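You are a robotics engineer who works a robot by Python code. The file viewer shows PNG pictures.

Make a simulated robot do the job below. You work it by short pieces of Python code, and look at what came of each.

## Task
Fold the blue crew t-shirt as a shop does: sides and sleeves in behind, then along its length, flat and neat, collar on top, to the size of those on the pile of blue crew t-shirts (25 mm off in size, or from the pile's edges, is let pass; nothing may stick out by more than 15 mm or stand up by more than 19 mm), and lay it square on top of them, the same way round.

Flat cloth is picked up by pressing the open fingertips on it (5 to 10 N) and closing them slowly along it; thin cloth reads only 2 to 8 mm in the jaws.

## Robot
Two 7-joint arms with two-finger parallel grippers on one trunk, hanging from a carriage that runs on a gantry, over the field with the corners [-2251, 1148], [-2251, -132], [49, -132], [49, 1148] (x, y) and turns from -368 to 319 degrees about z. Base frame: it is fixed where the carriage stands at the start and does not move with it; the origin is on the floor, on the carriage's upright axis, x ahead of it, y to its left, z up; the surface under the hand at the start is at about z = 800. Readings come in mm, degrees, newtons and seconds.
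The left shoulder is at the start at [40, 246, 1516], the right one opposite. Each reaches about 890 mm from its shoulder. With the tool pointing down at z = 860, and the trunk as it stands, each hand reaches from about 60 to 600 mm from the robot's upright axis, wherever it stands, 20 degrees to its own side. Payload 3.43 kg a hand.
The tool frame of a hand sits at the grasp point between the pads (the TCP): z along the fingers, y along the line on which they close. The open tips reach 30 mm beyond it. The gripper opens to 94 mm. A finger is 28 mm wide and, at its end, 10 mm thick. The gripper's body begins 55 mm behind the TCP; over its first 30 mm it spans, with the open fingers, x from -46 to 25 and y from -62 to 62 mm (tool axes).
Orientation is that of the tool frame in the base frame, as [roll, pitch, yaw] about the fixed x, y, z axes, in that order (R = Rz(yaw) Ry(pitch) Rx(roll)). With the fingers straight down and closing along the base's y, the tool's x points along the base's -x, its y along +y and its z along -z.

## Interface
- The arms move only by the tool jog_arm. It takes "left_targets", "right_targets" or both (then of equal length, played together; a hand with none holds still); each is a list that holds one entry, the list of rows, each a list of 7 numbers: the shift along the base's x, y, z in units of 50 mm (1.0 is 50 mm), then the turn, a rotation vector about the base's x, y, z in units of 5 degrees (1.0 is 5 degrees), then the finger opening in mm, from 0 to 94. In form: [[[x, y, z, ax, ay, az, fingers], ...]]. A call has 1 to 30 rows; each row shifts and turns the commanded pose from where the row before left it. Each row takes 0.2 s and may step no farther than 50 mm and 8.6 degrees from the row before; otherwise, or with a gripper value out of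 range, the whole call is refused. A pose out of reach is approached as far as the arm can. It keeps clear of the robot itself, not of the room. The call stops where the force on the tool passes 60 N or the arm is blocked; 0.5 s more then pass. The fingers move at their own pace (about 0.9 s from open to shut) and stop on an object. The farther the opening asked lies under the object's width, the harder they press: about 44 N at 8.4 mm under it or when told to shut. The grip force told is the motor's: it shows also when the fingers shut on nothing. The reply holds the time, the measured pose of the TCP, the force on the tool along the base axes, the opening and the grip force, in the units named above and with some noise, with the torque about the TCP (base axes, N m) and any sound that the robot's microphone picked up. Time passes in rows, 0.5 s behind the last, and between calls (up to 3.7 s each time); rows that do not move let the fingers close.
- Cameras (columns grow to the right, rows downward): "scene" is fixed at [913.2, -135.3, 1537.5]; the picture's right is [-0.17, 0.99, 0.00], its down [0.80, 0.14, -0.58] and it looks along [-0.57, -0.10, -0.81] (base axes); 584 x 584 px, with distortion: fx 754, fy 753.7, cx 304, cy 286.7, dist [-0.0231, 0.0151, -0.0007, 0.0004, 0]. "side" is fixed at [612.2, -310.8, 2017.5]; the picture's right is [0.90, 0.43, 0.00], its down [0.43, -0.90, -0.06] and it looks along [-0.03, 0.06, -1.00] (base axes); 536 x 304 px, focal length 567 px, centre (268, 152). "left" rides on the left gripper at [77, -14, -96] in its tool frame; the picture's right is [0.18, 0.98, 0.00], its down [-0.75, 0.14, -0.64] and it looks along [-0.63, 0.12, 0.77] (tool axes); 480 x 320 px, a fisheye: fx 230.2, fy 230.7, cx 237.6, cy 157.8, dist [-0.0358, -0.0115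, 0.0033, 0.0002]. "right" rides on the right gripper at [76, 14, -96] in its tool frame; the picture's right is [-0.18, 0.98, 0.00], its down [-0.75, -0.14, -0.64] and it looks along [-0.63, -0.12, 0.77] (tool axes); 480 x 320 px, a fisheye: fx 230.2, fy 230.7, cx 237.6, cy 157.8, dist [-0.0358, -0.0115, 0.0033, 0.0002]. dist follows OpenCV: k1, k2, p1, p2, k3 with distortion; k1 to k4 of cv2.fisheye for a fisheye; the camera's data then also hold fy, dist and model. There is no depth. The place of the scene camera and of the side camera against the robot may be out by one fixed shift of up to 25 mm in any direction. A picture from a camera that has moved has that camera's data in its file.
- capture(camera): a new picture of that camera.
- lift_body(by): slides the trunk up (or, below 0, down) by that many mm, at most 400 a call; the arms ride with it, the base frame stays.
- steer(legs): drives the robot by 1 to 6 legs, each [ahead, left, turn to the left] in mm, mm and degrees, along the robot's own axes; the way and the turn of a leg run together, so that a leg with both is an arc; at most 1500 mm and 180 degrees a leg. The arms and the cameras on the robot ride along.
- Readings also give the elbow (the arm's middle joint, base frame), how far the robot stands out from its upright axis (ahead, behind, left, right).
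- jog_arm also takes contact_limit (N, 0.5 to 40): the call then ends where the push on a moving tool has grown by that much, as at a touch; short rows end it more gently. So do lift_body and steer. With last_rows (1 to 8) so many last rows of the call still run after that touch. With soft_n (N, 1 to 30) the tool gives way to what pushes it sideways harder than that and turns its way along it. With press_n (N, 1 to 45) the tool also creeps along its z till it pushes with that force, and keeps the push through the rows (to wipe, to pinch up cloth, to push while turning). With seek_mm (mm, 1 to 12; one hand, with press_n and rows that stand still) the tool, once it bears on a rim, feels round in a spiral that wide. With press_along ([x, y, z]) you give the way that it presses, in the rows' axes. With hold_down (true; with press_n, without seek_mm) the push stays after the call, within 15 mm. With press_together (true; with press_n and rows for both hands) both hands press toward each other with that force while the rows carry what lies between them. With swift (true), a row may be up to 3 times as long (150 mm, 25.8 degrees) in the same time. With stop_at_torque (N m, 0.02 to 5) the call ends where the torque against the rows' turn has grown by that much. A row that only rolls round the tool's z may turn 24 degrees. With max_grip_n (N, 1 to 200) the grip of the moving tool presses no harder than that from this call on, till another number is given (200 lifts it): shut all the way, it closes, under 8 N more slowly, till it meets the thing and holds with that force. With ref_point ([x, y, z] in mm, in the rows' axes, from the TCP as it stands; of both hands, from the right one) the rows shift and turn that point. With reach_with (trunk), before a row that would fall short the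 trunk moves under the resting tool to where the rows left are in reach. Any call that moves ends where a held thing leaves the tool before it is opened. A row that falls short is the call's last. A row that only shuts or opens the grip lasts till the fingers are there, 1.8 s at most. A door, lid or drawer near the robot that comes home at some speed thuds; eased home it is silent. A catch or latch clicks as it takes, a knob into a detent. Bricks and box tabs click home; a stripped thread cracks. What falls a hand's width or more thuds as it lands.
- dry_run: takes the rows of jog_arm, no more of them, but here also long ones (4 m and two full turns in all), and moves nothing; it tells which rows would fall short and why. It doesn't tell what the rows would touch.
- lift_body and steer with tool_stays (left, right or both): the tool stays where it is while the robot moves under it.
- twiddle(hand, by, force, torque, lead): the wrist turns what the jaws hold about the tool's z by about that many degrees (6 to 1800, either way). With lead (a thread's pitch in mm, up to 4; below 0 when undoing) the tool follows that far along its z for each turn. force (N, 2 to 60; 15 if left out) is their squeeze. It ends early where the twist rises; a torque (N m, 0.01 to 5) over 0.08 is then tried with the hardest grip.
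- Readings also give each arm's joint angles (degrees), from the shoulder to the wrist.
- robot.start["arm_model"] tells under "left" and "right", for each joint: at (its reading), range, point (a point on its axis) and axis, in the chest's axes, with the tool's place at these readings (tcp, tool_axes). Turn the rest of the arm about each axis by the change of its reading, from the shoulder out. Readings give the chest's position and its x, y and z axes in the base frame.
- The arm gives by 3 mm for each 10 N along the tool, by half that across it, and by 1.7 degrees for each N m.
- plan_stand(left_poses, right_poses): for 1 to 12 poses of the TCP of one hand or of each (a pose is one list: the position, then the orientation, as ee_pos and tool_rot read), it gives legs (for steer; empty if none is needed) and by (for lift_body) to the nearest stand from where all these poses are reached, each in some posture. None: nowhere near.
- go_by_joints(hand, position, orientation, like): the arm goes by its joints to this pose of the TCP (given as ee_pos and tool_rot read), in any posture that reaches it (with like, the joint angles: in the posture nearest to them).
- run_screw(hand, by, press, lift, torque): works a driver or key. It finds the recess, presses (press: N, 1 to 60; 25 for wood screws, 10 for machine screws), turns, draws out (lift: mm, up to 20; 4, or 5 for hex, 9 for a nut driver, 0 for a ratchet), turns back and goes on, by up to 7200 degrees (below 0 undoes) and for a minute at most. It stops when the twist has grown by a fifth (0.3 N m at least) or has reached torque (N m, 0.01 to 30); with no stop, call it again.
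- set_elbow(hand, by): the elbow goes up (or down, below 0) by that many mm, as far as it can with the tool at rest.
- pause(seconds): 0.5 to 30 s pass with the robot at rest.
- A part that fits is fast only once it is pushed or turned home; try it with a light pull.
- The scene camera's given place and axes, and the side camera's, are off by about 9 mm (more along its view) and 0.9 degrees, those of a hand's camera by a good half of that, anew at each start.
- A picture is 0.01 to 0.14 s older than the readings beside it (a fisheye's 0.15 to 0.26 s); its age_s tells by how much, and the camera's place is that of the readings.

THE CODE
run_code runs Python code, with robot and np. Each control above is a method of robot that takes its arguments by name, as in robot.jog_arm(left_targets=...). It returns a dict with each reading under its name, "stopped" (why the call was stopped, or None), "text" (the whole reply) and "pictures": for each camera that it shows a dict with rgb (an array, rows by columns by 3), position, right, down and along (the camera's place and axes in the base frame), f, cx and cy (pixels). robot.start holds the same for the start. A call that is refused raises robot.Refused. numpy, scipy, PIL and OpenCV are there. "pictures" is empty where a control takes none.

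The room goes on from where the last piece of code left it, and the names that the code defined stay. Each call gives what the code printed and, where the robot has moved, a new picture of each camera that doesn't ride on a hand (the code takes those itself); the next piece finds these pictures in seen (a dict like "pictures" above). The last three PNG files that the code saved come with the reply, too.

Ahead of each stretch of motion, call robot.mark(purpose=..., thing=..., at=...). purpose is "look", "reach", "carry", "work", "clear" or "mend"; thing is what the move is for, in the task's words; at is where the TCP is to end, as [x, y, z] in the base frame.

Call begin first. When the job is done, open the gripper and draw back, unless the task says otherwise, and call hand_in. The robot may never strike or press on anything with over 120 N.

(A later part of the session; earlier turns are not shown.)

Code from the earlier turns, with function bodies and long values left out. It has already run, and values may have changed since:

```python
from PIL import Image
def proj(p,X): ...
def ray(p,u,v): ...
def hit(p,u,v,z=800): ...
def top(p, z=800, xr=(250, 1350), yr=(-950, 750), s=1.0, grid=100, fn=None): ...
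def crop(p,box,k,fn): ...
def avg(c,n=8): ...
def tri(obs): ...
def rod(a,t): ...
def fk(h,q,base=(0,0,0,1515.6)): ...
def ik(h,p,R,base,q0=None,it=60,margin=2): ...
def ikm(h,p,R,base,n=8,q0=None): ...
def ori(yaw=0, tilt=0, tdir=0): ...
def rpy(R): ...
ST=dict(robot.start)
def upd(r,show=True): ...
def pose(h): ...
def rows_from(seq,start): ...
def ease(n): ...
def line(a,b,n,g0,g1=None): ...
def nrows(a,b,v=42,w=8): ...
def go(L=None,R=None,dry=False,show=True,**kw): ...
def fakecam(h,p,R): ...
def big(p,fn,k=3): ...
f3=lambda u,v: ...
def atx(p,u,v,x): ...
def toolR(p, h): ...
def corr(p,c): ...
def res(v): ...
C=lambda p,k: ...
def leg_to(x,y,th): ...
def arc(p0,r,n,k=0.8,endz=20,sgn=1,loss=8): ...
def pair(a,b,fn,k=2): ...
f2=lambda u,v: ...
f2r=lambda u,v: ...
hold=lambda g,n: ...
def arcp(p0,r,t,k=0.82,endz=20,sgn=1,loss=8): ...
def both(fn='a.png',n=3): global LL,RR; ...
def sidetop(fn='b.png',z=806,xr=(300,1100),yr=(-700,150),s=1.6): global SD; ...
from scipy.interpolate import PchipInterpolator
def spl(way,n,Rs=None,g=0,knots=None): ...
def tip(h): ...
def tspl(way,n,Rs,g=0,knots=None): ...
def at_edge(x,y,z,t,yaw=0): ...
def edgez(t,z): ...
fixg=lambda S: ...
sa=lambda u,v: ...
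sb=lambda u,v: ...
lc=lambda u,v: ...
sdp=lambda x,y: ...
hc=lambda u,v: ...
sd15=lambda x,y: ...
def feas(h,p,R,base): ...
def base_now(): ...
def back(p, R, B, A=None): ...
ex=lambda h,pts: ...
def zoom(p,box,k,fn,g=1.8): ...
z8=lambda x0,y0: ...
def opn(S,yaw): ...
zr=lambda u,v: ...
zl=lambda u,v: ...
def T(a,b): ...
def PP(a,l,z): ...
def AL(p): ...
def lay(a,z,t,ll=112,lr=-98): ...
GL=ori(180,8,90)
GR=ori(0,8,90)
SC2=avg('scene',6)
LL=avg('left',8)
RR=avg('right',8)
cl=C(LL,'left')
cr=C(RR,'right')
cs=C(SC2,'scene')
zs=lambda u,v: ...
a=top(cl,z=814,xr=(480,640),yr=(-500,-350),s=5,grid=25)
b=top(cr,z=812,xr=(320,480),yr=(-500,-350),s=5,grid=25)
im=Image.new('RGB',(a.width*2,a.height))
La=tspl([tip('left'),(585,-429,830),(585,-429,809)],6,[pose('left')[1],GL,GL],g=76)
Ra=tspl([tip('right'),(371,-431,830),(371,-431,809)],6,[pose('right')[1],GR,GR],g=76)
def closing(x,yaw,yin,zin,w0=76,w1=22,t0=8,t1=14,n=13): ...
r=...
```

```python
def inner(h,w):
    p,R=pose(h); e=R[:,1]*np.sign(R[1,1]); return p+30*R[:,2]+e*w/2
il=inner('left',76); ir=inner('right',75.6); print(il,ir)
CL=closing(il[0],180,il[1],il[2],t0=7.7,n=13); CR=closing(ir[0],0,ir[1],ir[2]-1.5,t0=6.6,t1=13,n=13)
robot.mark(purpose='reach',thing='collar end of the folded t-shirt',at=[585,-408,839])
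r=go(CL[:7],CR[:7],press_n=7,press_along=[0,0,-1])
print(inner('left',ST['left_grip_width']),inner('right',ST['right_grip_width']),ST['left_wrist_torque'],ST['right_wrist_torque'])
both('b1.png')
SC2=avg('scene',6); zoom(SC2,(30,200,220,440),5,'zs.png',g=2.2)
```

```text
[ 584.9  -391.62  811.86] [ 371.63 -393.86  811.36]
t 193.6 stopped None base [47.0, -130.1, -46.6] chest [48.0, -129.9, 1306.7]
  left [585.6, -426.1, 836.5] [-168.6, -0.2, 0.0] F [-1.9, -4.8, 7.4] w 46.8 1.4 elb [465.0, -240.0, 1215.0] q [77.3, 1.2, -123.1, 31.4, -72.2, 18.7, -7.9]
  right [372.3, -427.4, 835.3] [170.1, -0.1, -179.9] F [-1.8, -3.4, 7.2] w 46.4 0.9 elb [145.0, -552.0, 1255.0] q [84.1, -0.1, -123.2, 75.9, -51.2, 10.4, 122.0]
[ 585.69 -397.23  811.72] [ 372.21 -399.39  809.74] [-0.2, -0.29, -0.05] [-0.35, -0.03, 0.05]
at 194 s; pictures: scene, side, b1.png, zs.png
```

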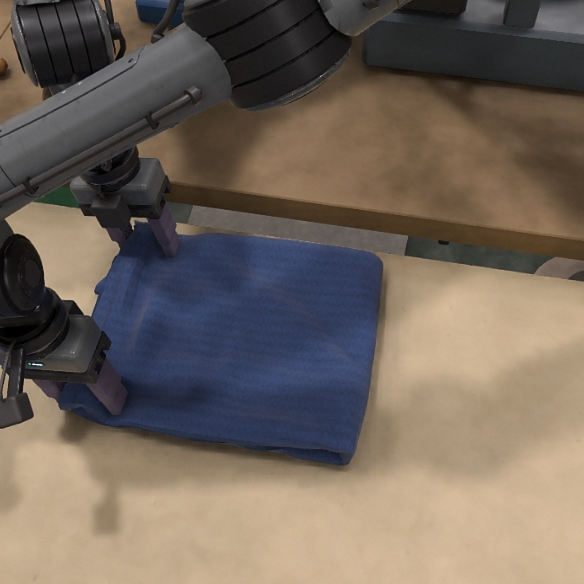

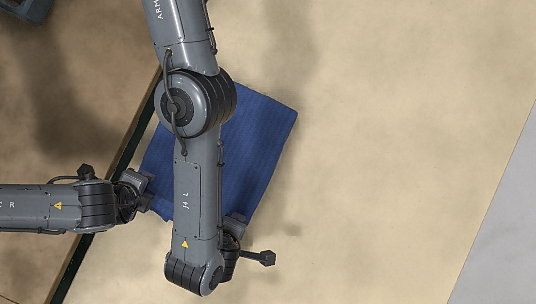

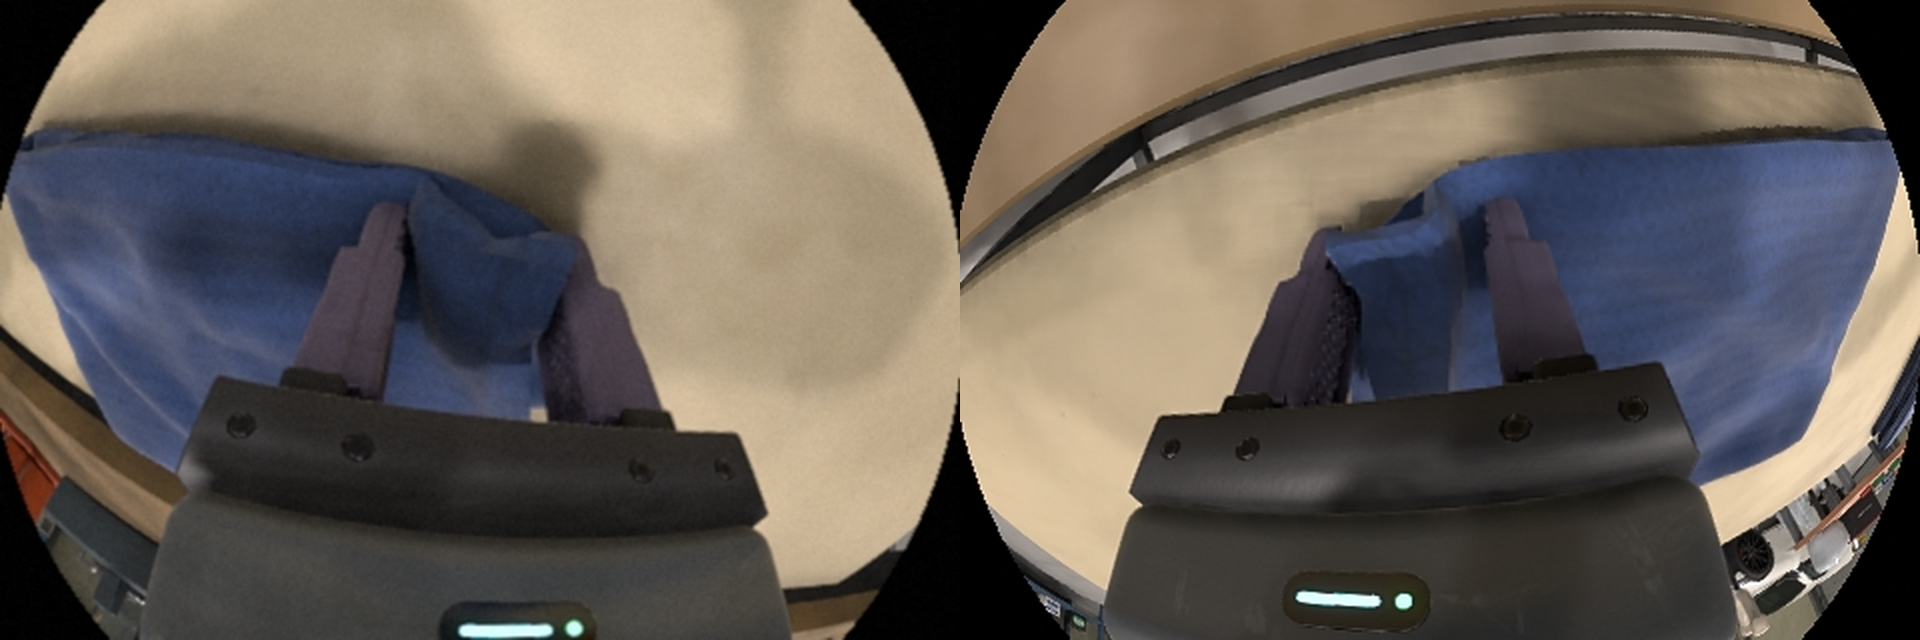

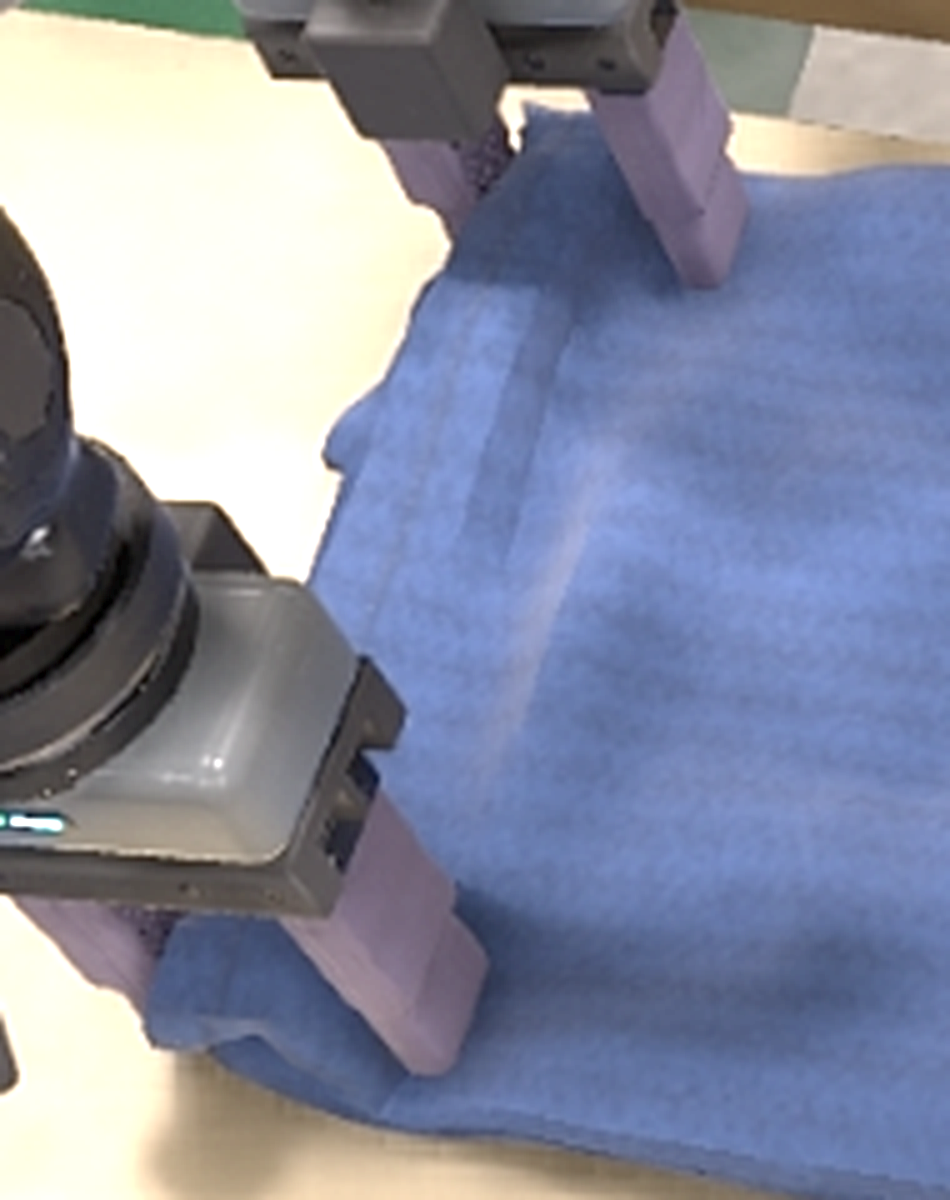

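```python
CL=closing(585.6,180,-394,811.7,t0=7.7,t1=16,n=13); CR=closing(372.2,0,-396,809.7,t0=6.6,t1=15,n=13)
def fin(Cc): 
    p,R,w=Cc[-1]; e=R[:,1]*np.sign(R[1,1])
    return Cc[7:]+[(p+e*1.5,R,16),(p+e*3,R,10),(p+e*3,R,0)]+[(p+e*3,R,0)]*3
go(fin(CL),fin(CR),dry=True)
r=go(fin(CL),fin(CR),press_n=7,press_along=[0,0,-1])
print(inner('left',ST['left_grip_width']),inner('right',ST['right_grip_width']),ST['left_wrist_torque'],ST['right_wrist_torque'])
both('b1.png')
SC2=avg('scene',6); zoom(SC2,(30,200,220,440),5,'zs.png',g=2.2)
```

```text
every row is in reach
t 196.4 stopped None base [47.0, -130.1, -46.6] chest [48.4, -129.1, 1306.7]
  left [585.9, -406.0, 835.4] [-163.1, 0.1, 0.1] F [-1.4, -1.3, 6.8] w 10.1 40.1 elb [438.0, -254.0, 1200.0] q [75.0, -4.2, -131.2, 21.9, -76.5, 26.7, -11.9]
  right [373.8, -407.9, 835.6] [164.2, 0.6, 180.0] F [2.5, -1.0, 5.2] w 10.1 43.9 elb [138.0, -557.0, 1246.0] q [82.4, 1.6, -121.0, 76.1, -49.4, 13.2, 120.7]
[ 585.83 -392.45  808.16] [ 374.09 -394.87  808.11] [0.32, 0.12, 0.22] [0.08, 0.2, 0.14]
at 197 s; pictures: scene, side, b1.png, zs.png
```

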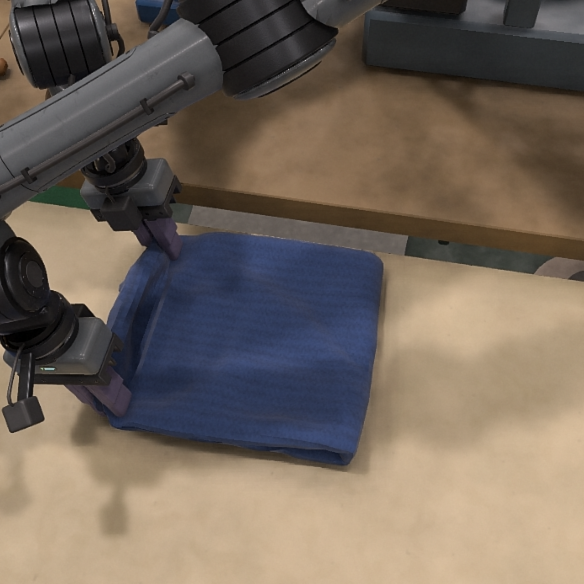

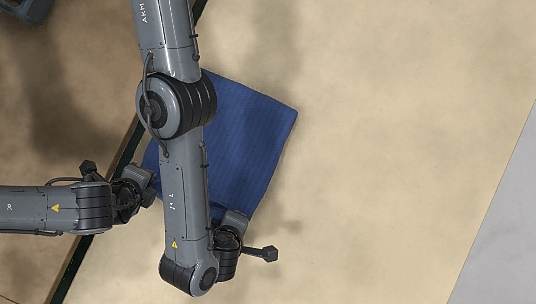

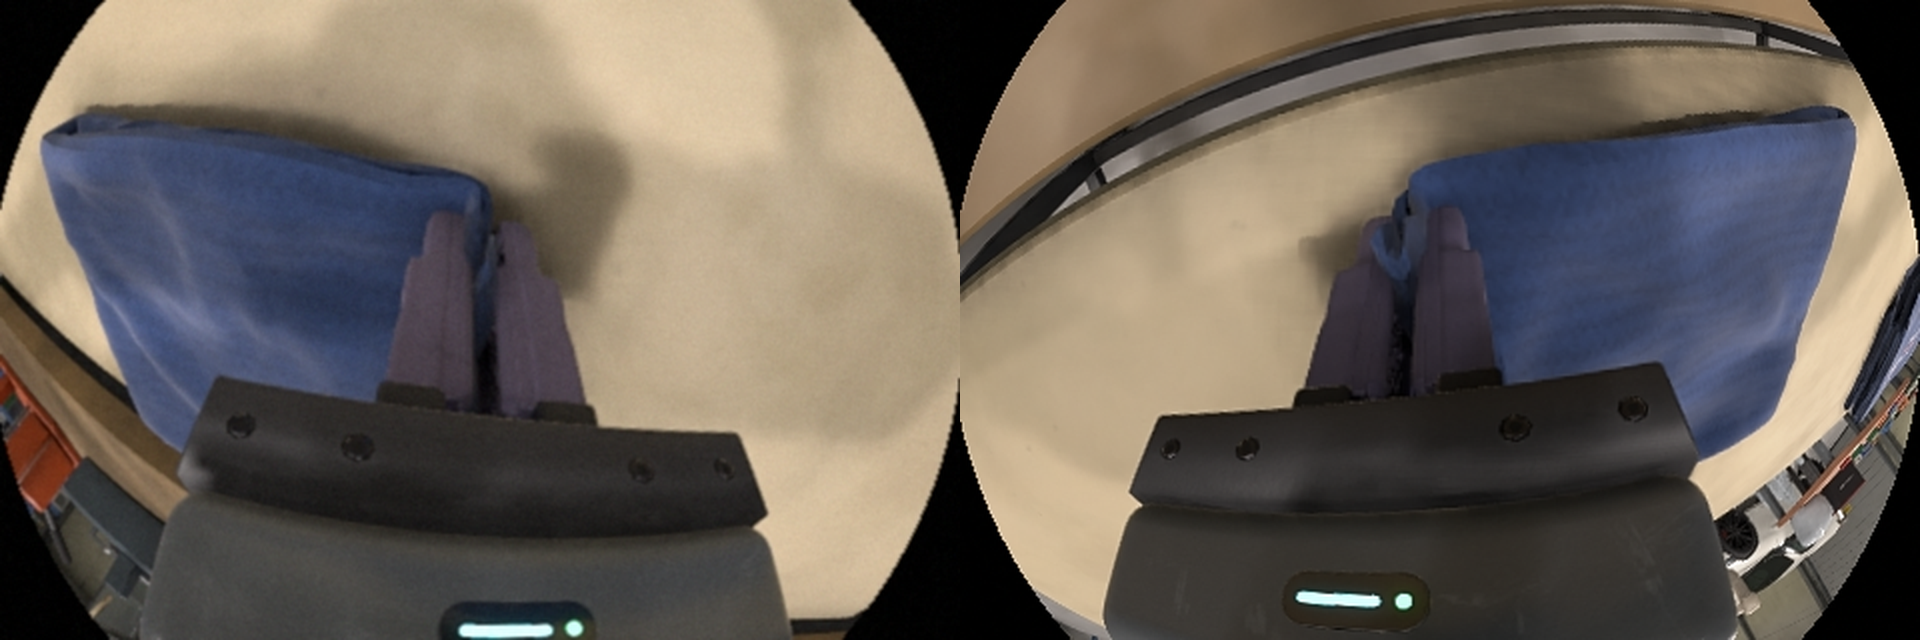

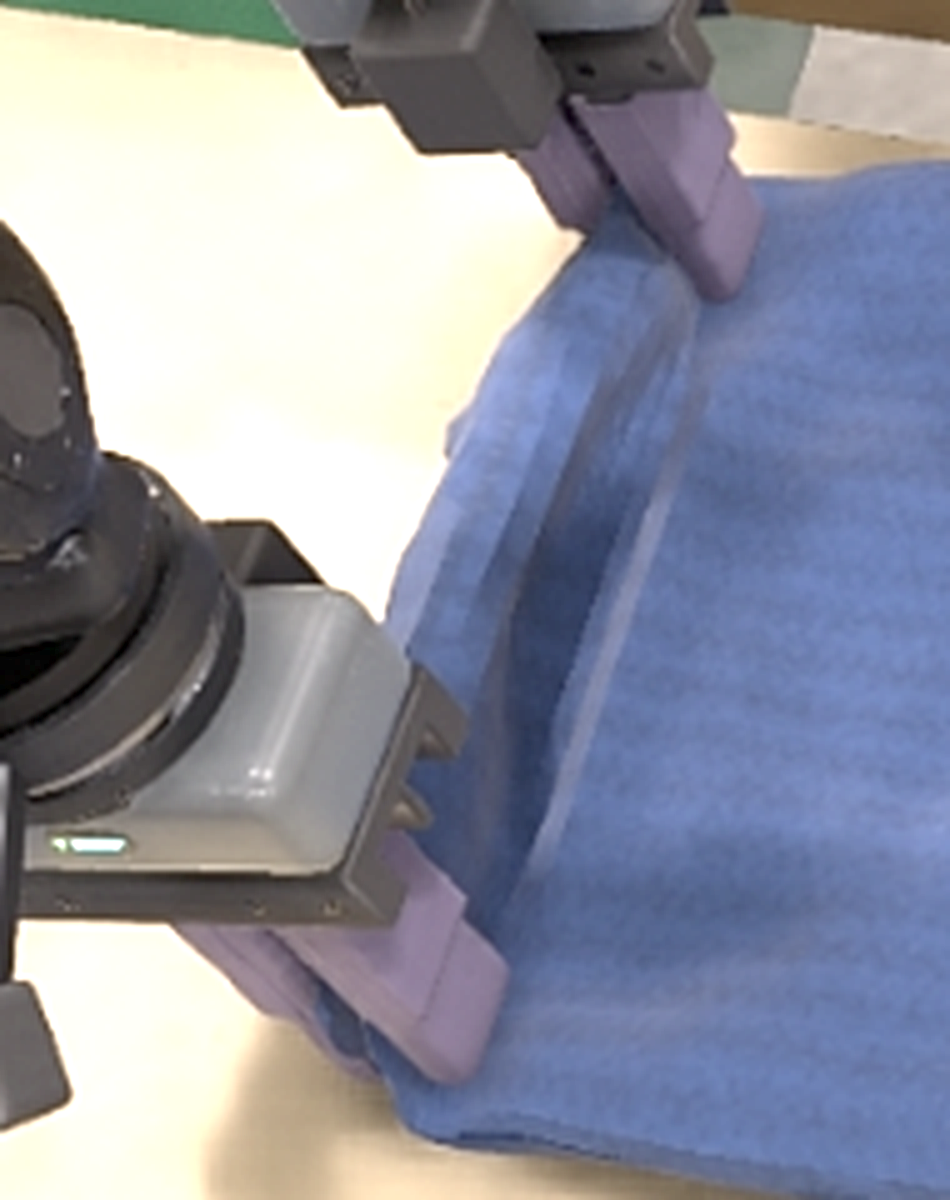

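```python
tl=tip('left'); tr=tip('right'); print(tl,tr)
La=tspl([tl,tl+[0,3,30],(586,-372,905)],8,[pose('left')[1],ori(180,14,90),ori(180,8,90)],g=0,knots=[0,.4,1])
Ra=tspl([tr,tr+[0,3,30],(373.5,-374,905)],8,[pose('right')[1],ori(0,14,90),ori(0,8,90)],g=0,knots=[0,.4,1])
robot.mark(purpose='carry',thing='folded t-shirt',at=[586,-376,935])
r=go(La,Ra)
both('b1.png')
SC2=avg('scene',6); zoom(SC2,(30,160,380,480),3,'zs.png',g=2.0)
```

```text
[ 585.83 -397.28  806.7 ] [ 374.1  -399.73  806.74]
t 198.8 stopped None base [47.0, -130.1, -46.6] chest [47.7, -128.1, 1307.0]
  left [585.1, -374.4, 931.0] [-172.1, -0.1, -0.4] F [-2.4, 1.3, 0.6] w 10.1 39.1 elb [554.0, -150.0, 1312.0] q [93.7, 23.0, -119.7, 73.5, -71.7, 12.0, 7.0]
  right [371.0, -376.4, 931.7] [172.3, -0.2, -180.0] F [-0.1, -0.2, -2.9] w 9.7 42.0 elb [149.0, -553.0, 1311.0] q [92.8, 0.0, -113.9, 89.6, -61.0, 8.6, 133.5]
at 200 s; pictures: scene, side, b1.png, zs.png
```

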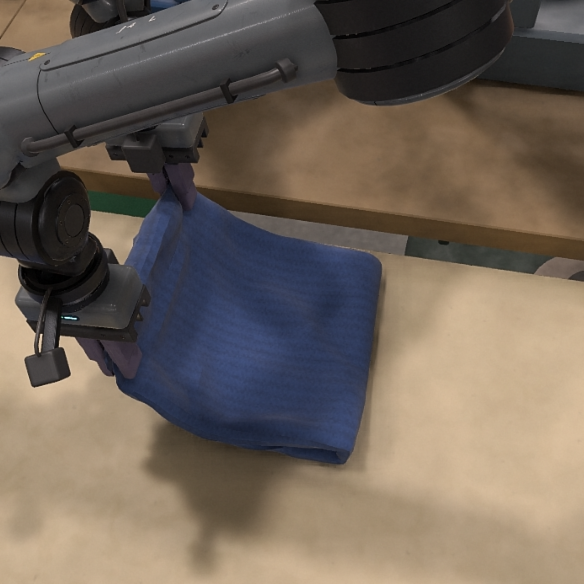

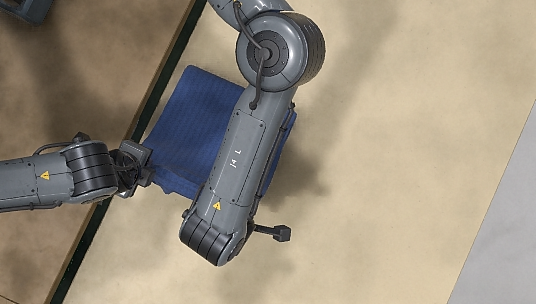

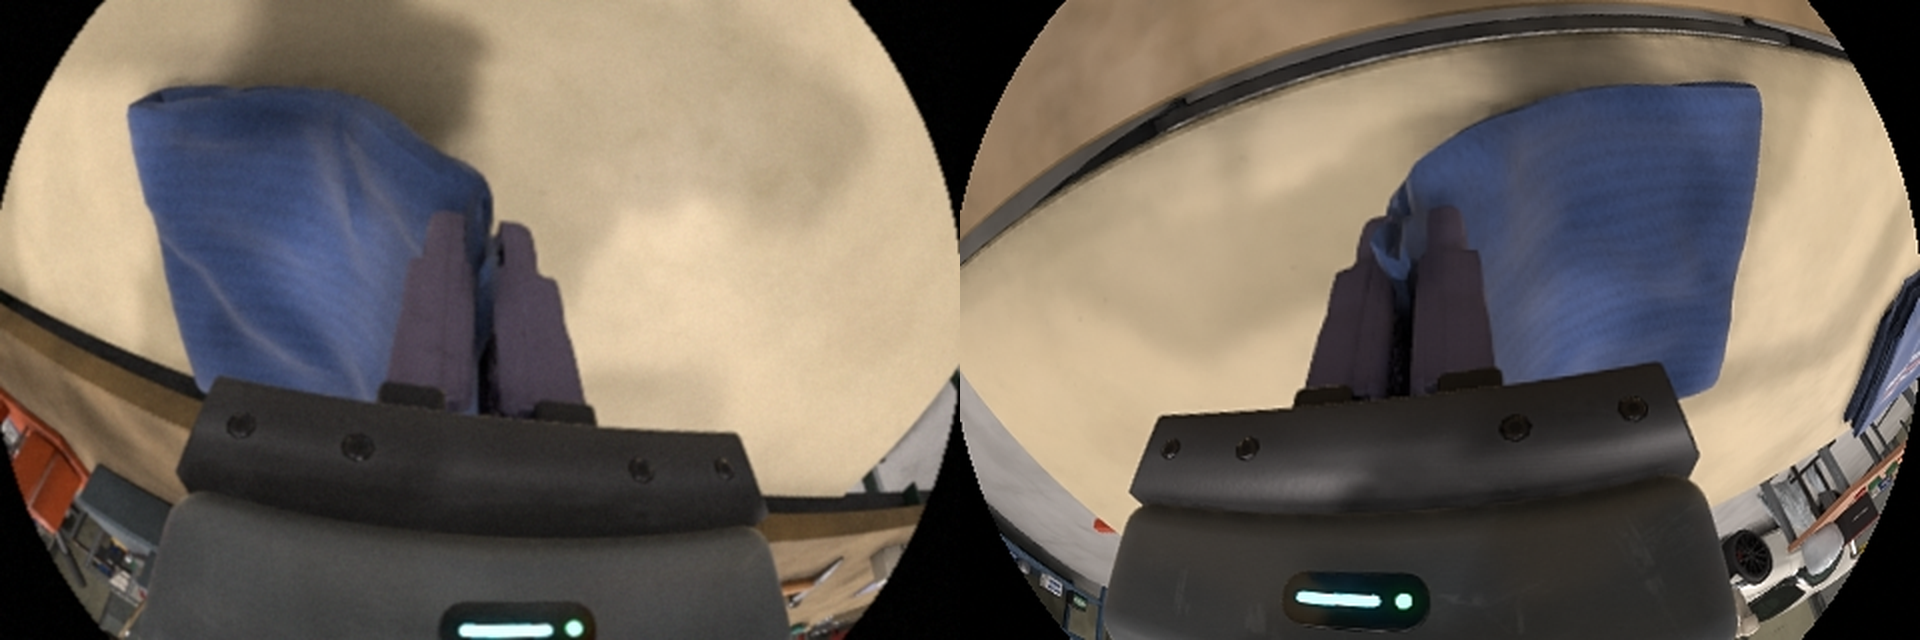

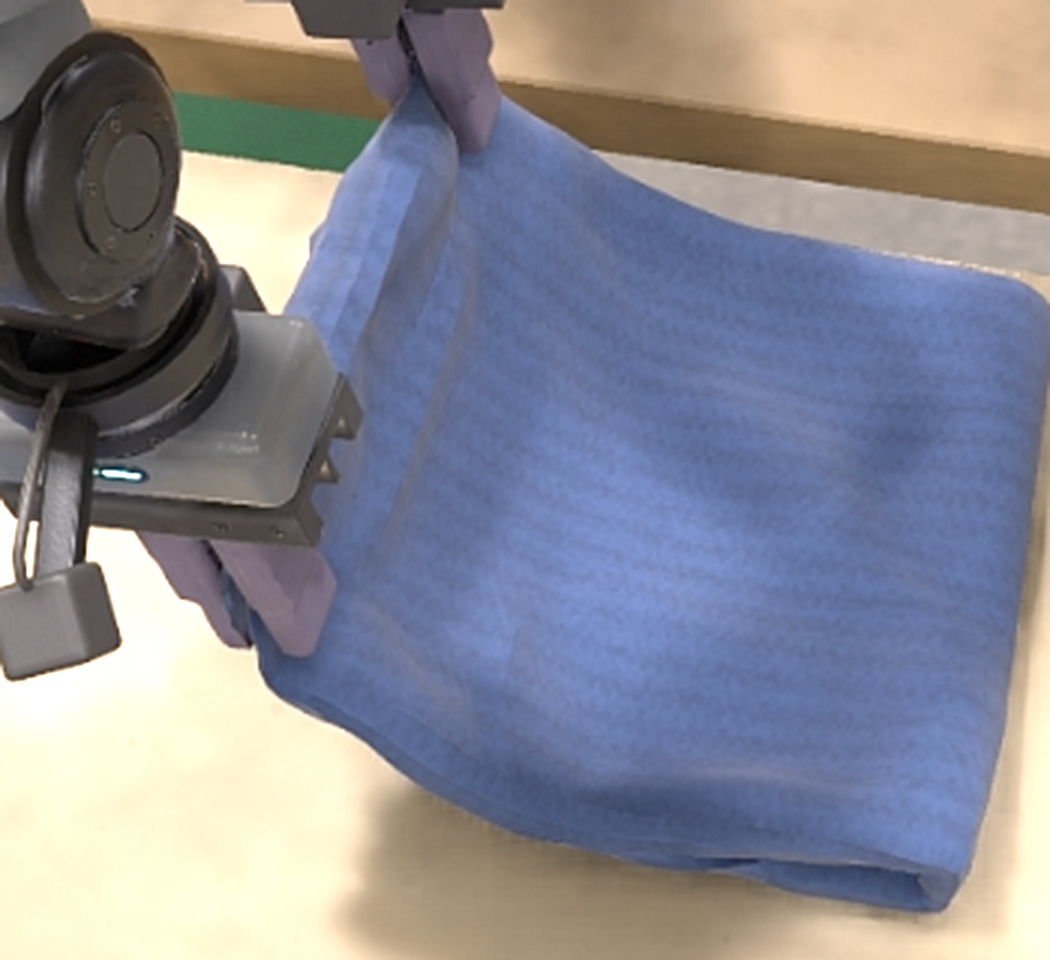

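```python
HW=106.
def pairpose(c,phi,t):
    u=np.array([np.cos(np.radians(phi)),np.sin(np.radians(phi)),0]); c=np.array(c,float)
    Rl=ori(180+phi,t,-90+phi); Rr=ori(phi,t,-90+phi)
    return (c+HW*u-30*Rl[:,2],Rl,0),(c-HW*u-30*Rr[:,2],Rr,0)
def pairpath(W,n,knots=None,g=0):
    W=np.array(W,float); k=np.linspace(0,1,len(W)) if knots is None else np.array(knots,float)
    f=PchipInterpolator(k,W,axis=0); P=[pairpose(f(t)[:3],f(t)[3],f(t)[4]) for t in np.clip(ease(n),0,1)]
    return [(p[0][0],p[0][1],g) for p in P],[(p[1][0],p[1][1],g) for p in P]
c0=(tip('left')+tip('right'))/2; print(c0)
B=(48,380,8,1306); PHI=106.5-(B[2]+46.6)
W=[[*c0,0.5,-8],[478,-335,1000,0,12],[478,-325,1085,6,28],[482,-380,1140,30,42],[490,-455,1165,PHI,48]]
La,Ra=pairpath(W,26,knots=[0,.25,.48,.75,1])
r=go(La,Ra,dry=True)
for h,Pp in (('left',La),('right',Ra)):
    q=np.array(ST[h+'_joint angles'],float)
    for i,(p,R,g) in enumerate(Pp):
        q,e,el=ik(h,p,R,base_now(),q)
        if i%5==0: print(h,i,round(e),q.round(),el.round())
```

```text
[ 478.04 -371.33  901.63]
right hand would fall short: row 14 (row 14: the arm would meet the robot's body; short by 12.0 mm and 4.0 degrees; another posture of the arm reaches the last pose; with reach_with the robot looks for a place from which the rows are in reach)
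left 0 0 [  95.   25. -119.   77.  -71.   11.    8.] [ 560. -139. 1317.]
left 5 0 [ 103.   47. -113.  102.  -66.    4.   11.] [ 591.  -14. 1351.]
left 10 0 [ 109.   64. -108.  117.  -62.    2.   14.] [ 583.   86. 1356.]
left 15 0 [ 112.   72. -105.  128.  -60.   -9.   29.] [ 568.  135. 1350.]
left 20 0 [ 115.   62. -104.  135.  -69.  -26.   64.] [ 579.   81. 1380.]
left 25 0 [ 122.   40. -110.  131.  -82.  -29.   98.] [ 563.  -31. 1444.]
right 0 0 [  94.   -1. -114.   90.  -62.    8.  134.] [ 152. -549. 1316.]
right 5 0 [ 104.  -13. -108.   94.  -76.    8.  149.] [ 188. -486. 1377.]
right 10 4 [ 120.  -21. -106.   96.  -82.   14.  152.] [ 190. -420. 1451.]
right 15 0 [ 131.  -20. -108.  103.  -82.   10.  143.] [ 166. -400. 1500.]
right 20 0 [ 134.   -6. -115.  114.  -72.   -8.  124.] [ 114. -464. 1528.]
right 25 0 [ 132.    9. -122.  115.  -55.  -20.   95.] [  54. -536. 1523.]
at 200 s; pictures: scene, side
```

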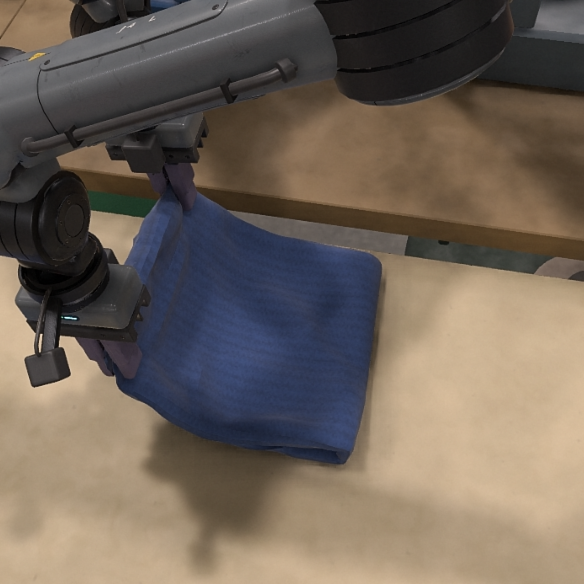

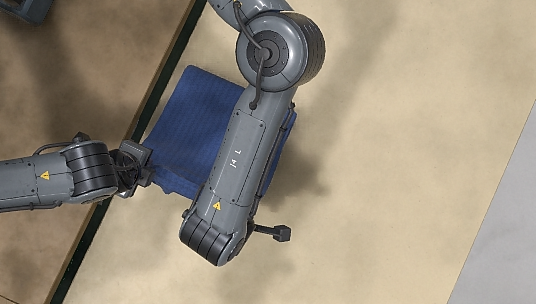

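```python
W=[[*c0,0.5,-8],[486,-375,1000,2,12],[510,-415,1080,12,30],[540,-475,1135,34,46],[555,-530,1160,PHI,55]]
La,Ra=pairpath(W,28,knots=[0,.25,.48,.75,1])
r=go(La,Ra,dry=True)
for h,Pp in (('left',La),('right',Ra)):
    q=np.array(ST[h+'_joint angles'],float)
    for i,(p,R,g) in enumerate(Pp):
        q,e,el=ik(h,p,R,base_now(),q)
        if i%4==3: print(h,i,round(e),q.round(),el.round())
```

```text
every row is in reach
left 3 0 [  99.   34. -115.   87.  -68.    8.   11.] [ 578.  -90. 1339.]
left 7 0 [ 103.   46. -111.   99.  -64.    4.   13.] [ 590.  -21. 1355.]
left 11 0 [ 106.   53. -107.  105.  -59.    0.   18.] [ 590.   26. 1359.]
left 15 0 [ 106.   57. -104.  111.  -55.   -9.   28.] [ 589.   49. 1358.]
left 19 0 [ 107.   56. -103.  115.  -56.  -24.   43.] [ 589.   41. 1364.]
left 23 0 [ 108.   49. -103.  116.  -63.  -36.   62.] [ 587.   -1. 1377.]
left 27 0 [ 109.   39. -104.  113.  -74.  -42.   79.] [ 578.  -54. 1390.]
right 3 0 [ 100.   -5. -112.   93.  -68.    7.  140.] [ 164. -530. 1352.]
right 7 0 [ 108.  -11. -110.   93.  -77.    8.  143.] [ 180. -490. 1398.]
right 11 0 [ 116.  -14. -111.   92.  -82.    7.  137.] [ 178. -463. 1439.]
right 15 0 [ 122.  -13. -114.   95.  -80.    0.  127.] [ 163. -462. 1467.]
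right 19 0 [ 125.   -6. -119.   99.  -72.  -11.  113.] [ 135. -489. 1485.]
right 23 0 [ 126.    2. -124.  101.  -59.  -21.   97.] [ 102. -524. 1491.]
right 27 0 [ 126.    9. -128.  100.  -44.  -25.   81.] [  73. -553. 1488.]
at 200 s; pictures: scene, side
```

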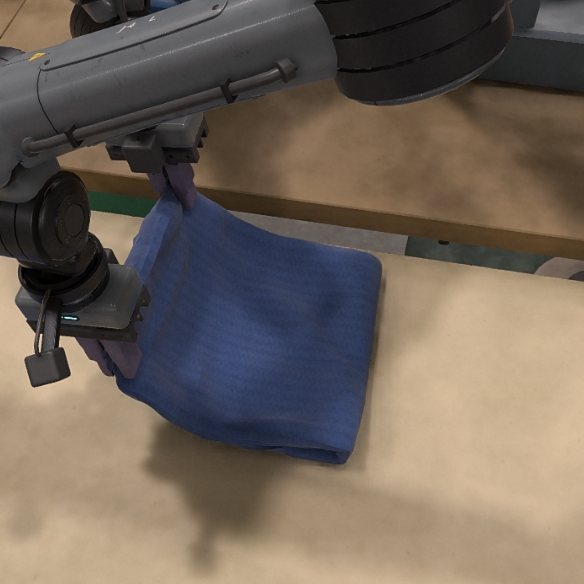

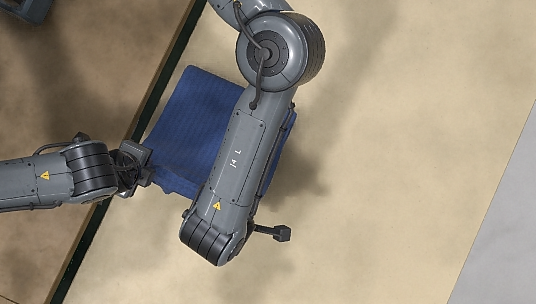

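```python
robot.mark(purpose='carry',thing='folded t-shirt',at=[600,-430,1177])
r=go(La,Ra)
both('b1.png')
SC2=avg('scene',4); big(SC2,'sc.png',2)
```

```text
t 206.0 stopped None base [47.0, -130.1, -46.6] chest [47.5, -128.2, 1305.7]
  left [600.5, -431.7, 1176.6] [124.6, 0.2, 52.0] F [-2.7, -0.9, -0.8] w 9.4 36.0 elb [578.0, -55.0, 1389.0] q [108.6, 39.1, -103.7, 113.5, -73.9, -42.3, 79.9]
  right [469.5, -598.2, 1176.5] [-124.9, -0.1, -128.2] F [-1.1, 5.2, -1.1] w 9.4 39.1 elb [72.0, -558.0, 1482.0] q [124.6, 9.4, -126.6, 100.2, -45.7, -25.9, 80.3]
at 207 s; pictures: scene, side, b1.png, sc.png
```

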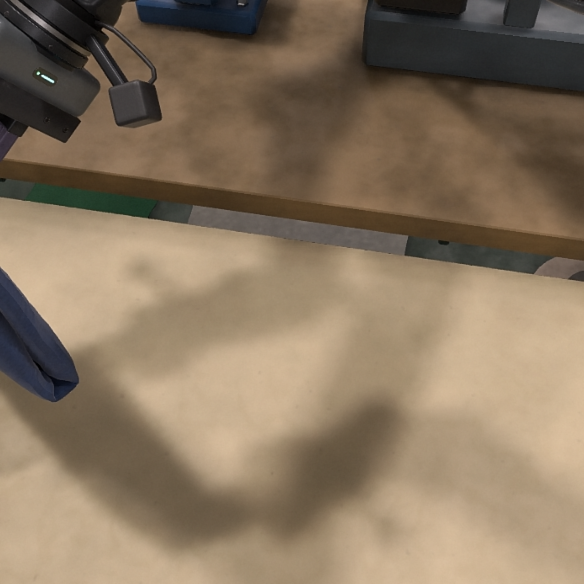

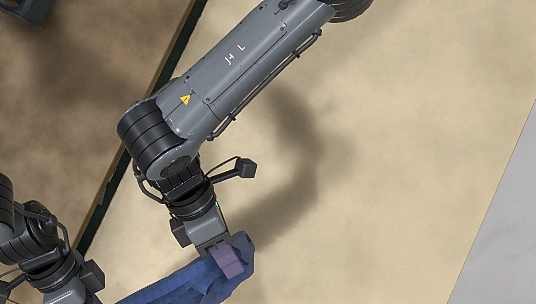

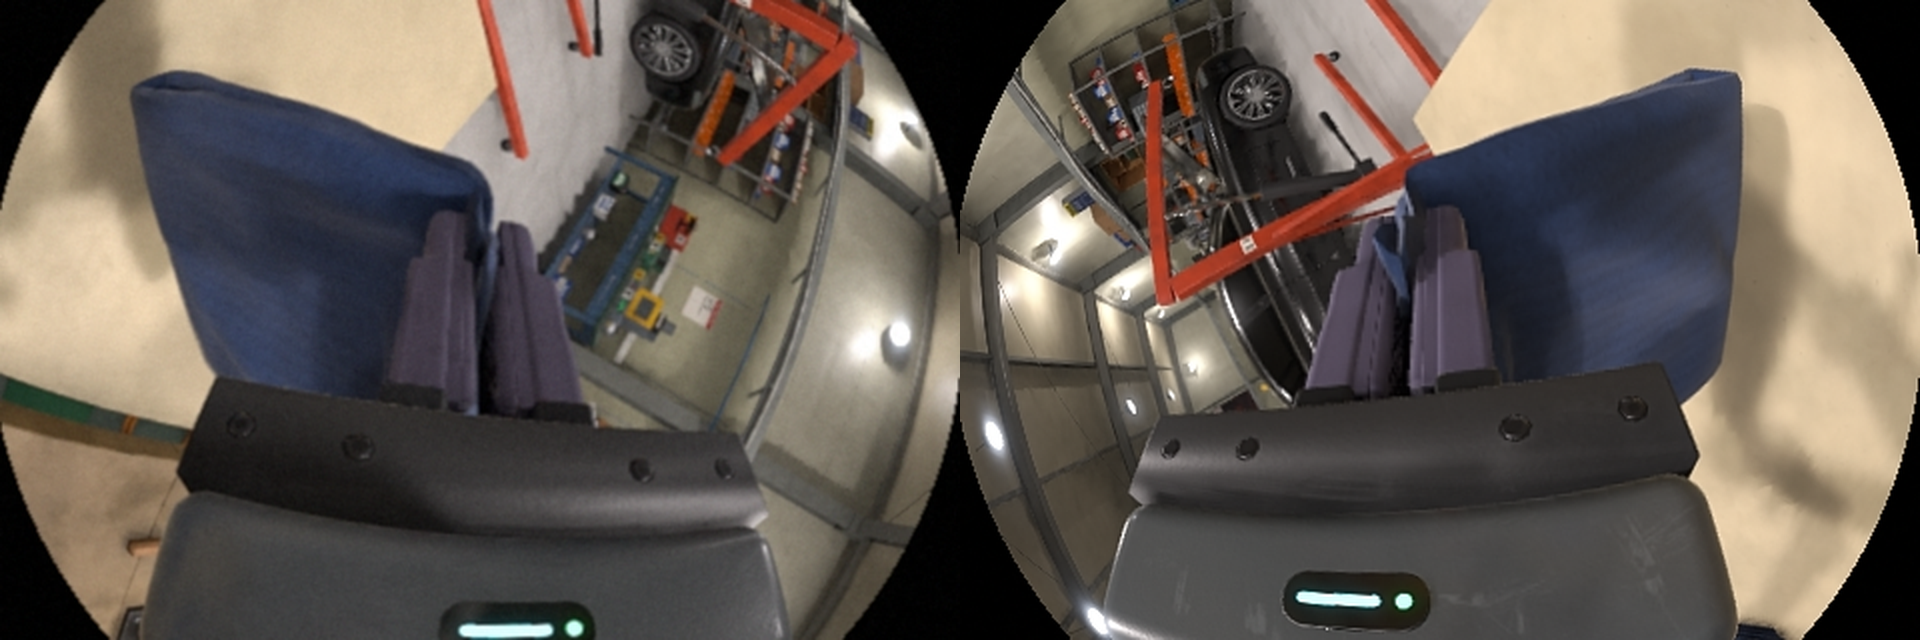

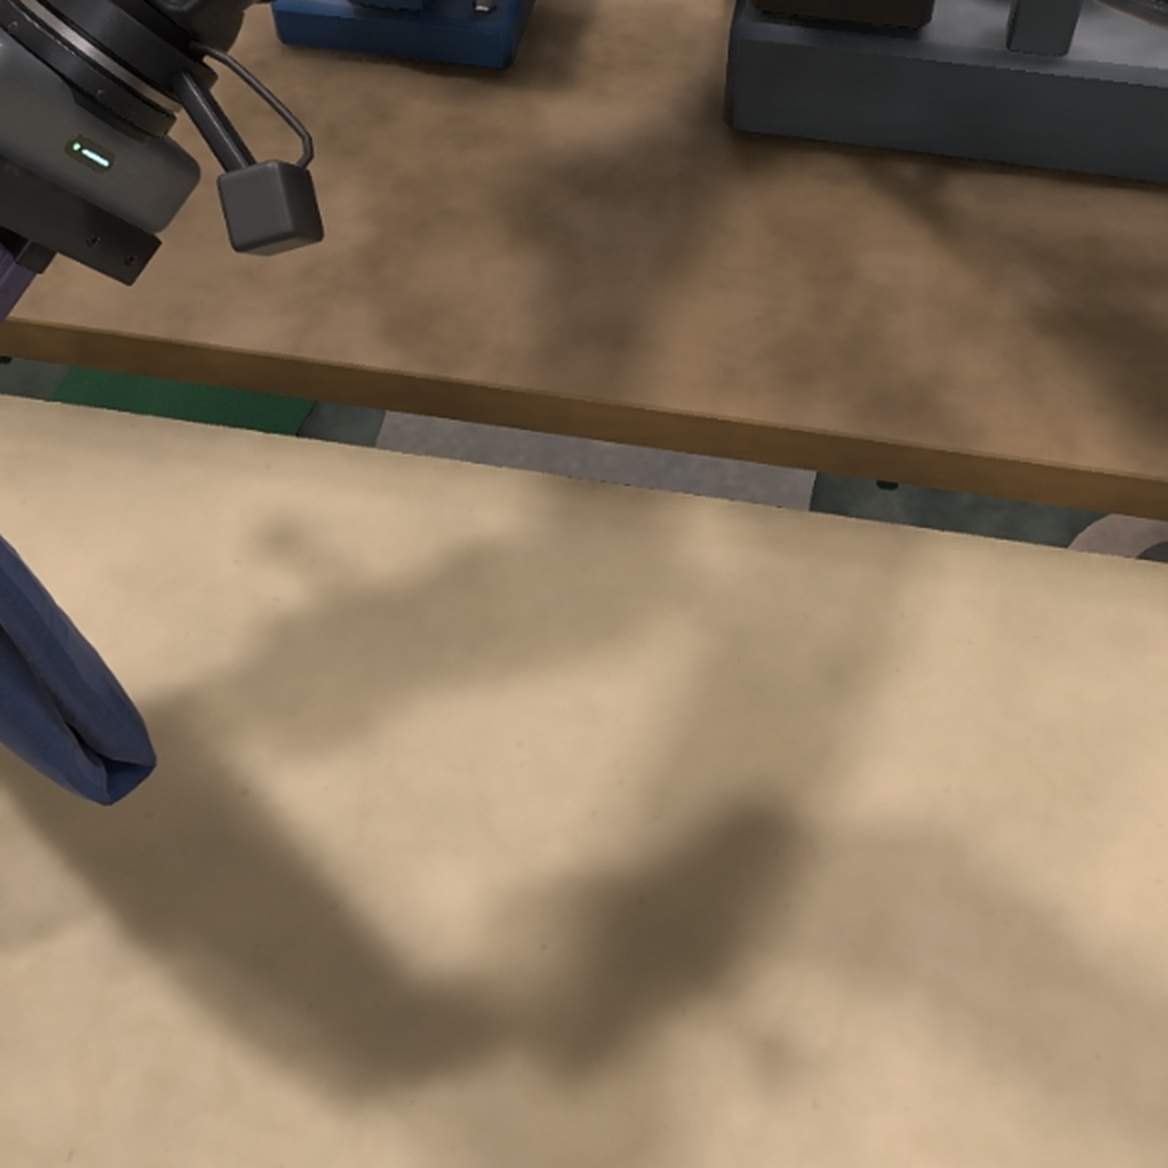

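```python
LL=avg('left',6); RR=avg('right',6); cl=C(LL,'left'); cr=C(RR,'right'); SC2=avg('scene',4); cs=C(SC2,'scene')
pair(LL,RR,'b1.png')
c=(tip('left')+tip('right'))/2; u=np.array([np.cos(np.radians(PHI)),np.sin(np.radians(PHI)),0]); f=np.array([u[1],-u[0],0])
rel=lambda p:np.round([(p-c)@f,(p-c)@u,(p-c)[2]])
print(c)
for a,b in [((cs,(156/2,762/2)),(cl,(133/2,90/2))),((cs,(108/2,804/2)),(cl,(170/2,70/2)))]:
    p,e=T(a,b); print(p,e,rel(p))
for l in (-130,130):
  for dz in (-255,-270):
    p=c+l*u+[0,0,dz]; print(l,dz,(proj(cl,p)*2).round(),(proj(cr,p)*2+[960,0]).round())
```

```text
[ 554.37 -530.19 1159.45]
[ 607.5 -411.4  898.1] 2.7 [ -31.  126. -261.]
[ 634.6 -423.4  902.2] 1.6 [  -3.  134. -257.]
-130 -255 [211. 351.] [1724.   73.]
-130 -270 [204. 343.] [1731.   72.]
130 -255 [174.  74.] [1688.  350.]
130 -270 [167.  72.] [1695.  342.]
at 207 s; pictures: b1.png
```

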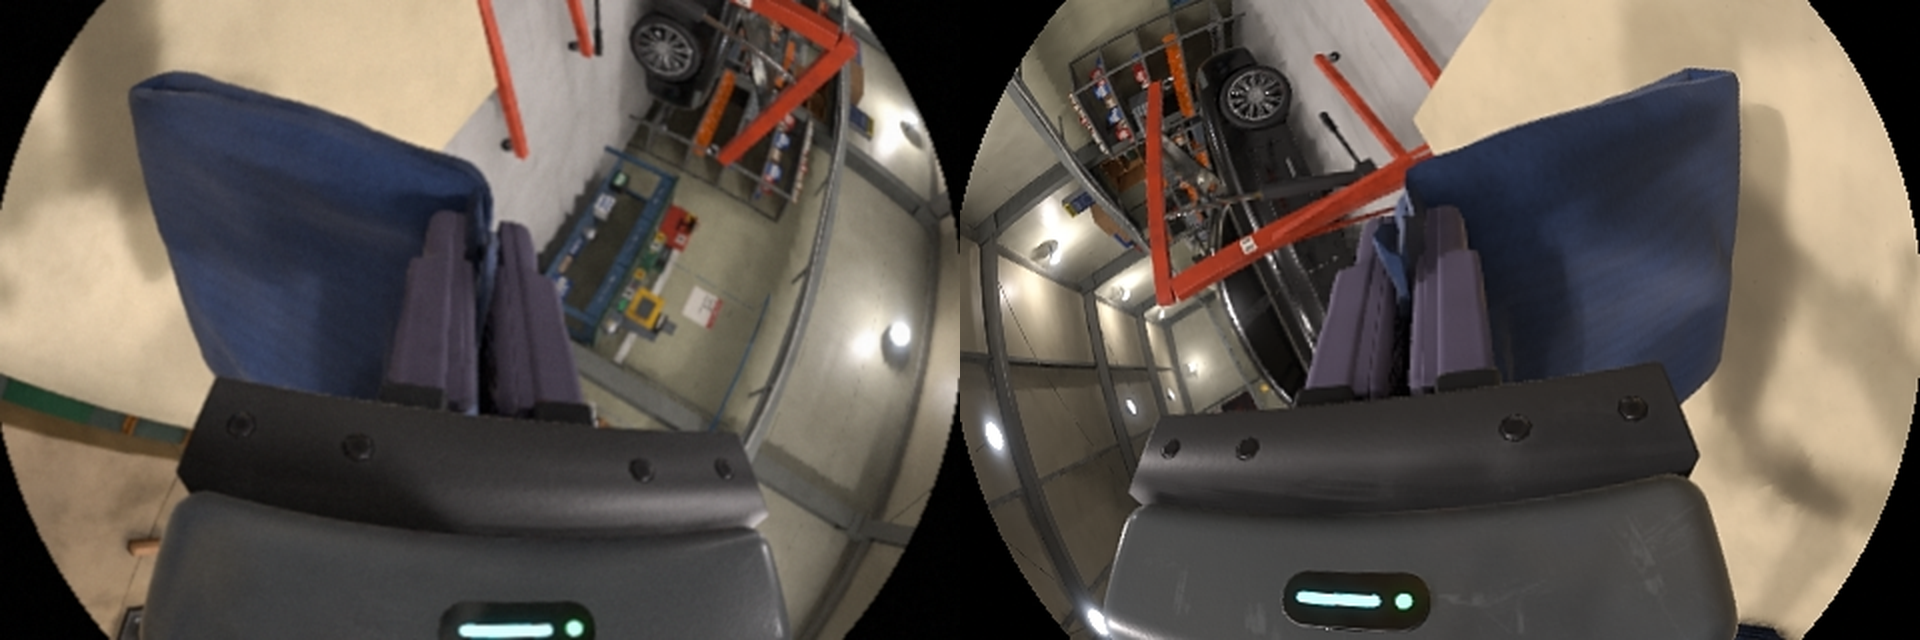

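```python
bx,by,bt=ST['robot x, y, heading']; TH=9.0
d=np.array([47.5-bx,355-by]); a=np.radians(TH)
legs=[[0,0,float(TH-bt)],[float(d[0]*np.cos(a)+d[1]*np.sin(a)),float(-d[0]*np.sin(a)+d[1]*np.cos(a)),0]]
print(legs)
robot.mark(purpose='carry',thing='folded t-shirt',at=[610,640,1177])
r=upd(robot.steer(legs=legs))
print(r['text'][:300])
print(AL(tip('left')),AL(tip('right')))
both('b1.png')
```

```text
[[0, 0, 55.6], [76.38020316131356, 479.0493967901813, 0]]
t 212.6 stopped None base [37.9, 360.0, 9.9] chest [42.2, 358.5, 1305.7]
  left [599.8, 653.2, 1176.7] [124.6, 0.2, 108.6] F [0.2, -1.1, -0.4] w 9.0 35.8 elb [272.0, 842.0, 1389.0] q [108.6, 39.1, -103.7, 113.6, -73.8, -42.4, 79.8]
  right [667.4, 452.2, 1176.3] [-124.9, -0.1, -71.7] F [-4.7, 1.1, -1.7] w 9.0 39.4 elb [414.0, 143.0, 1482.0] q [124.5, 9.4, -126.6, 100.1, -45.7, -26.0, 80.4]
time: 212.6
left_ee_pos: [599.8, 653.2, 1176.7]
left_tool_rot: [124.6, 0.2, 108.6]
left_contact_force: [0.2, -1.1, -0.4]
left_wrist_torque: [0.4, 0.24, 0.1]
left_grip_width: 9.0
left_grip_force: 35.8
left_joint angles: [108.6, 39.1, -103.7, 113.6, -73.8, -42.4, 79.8]
left_elbow: [272.0, 842.0, 1389.
[ 107.94  257.99 1159.66] [ 115.58   45.96 1159.14]
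at 213 s; pictures: scene, side, b1.png
```

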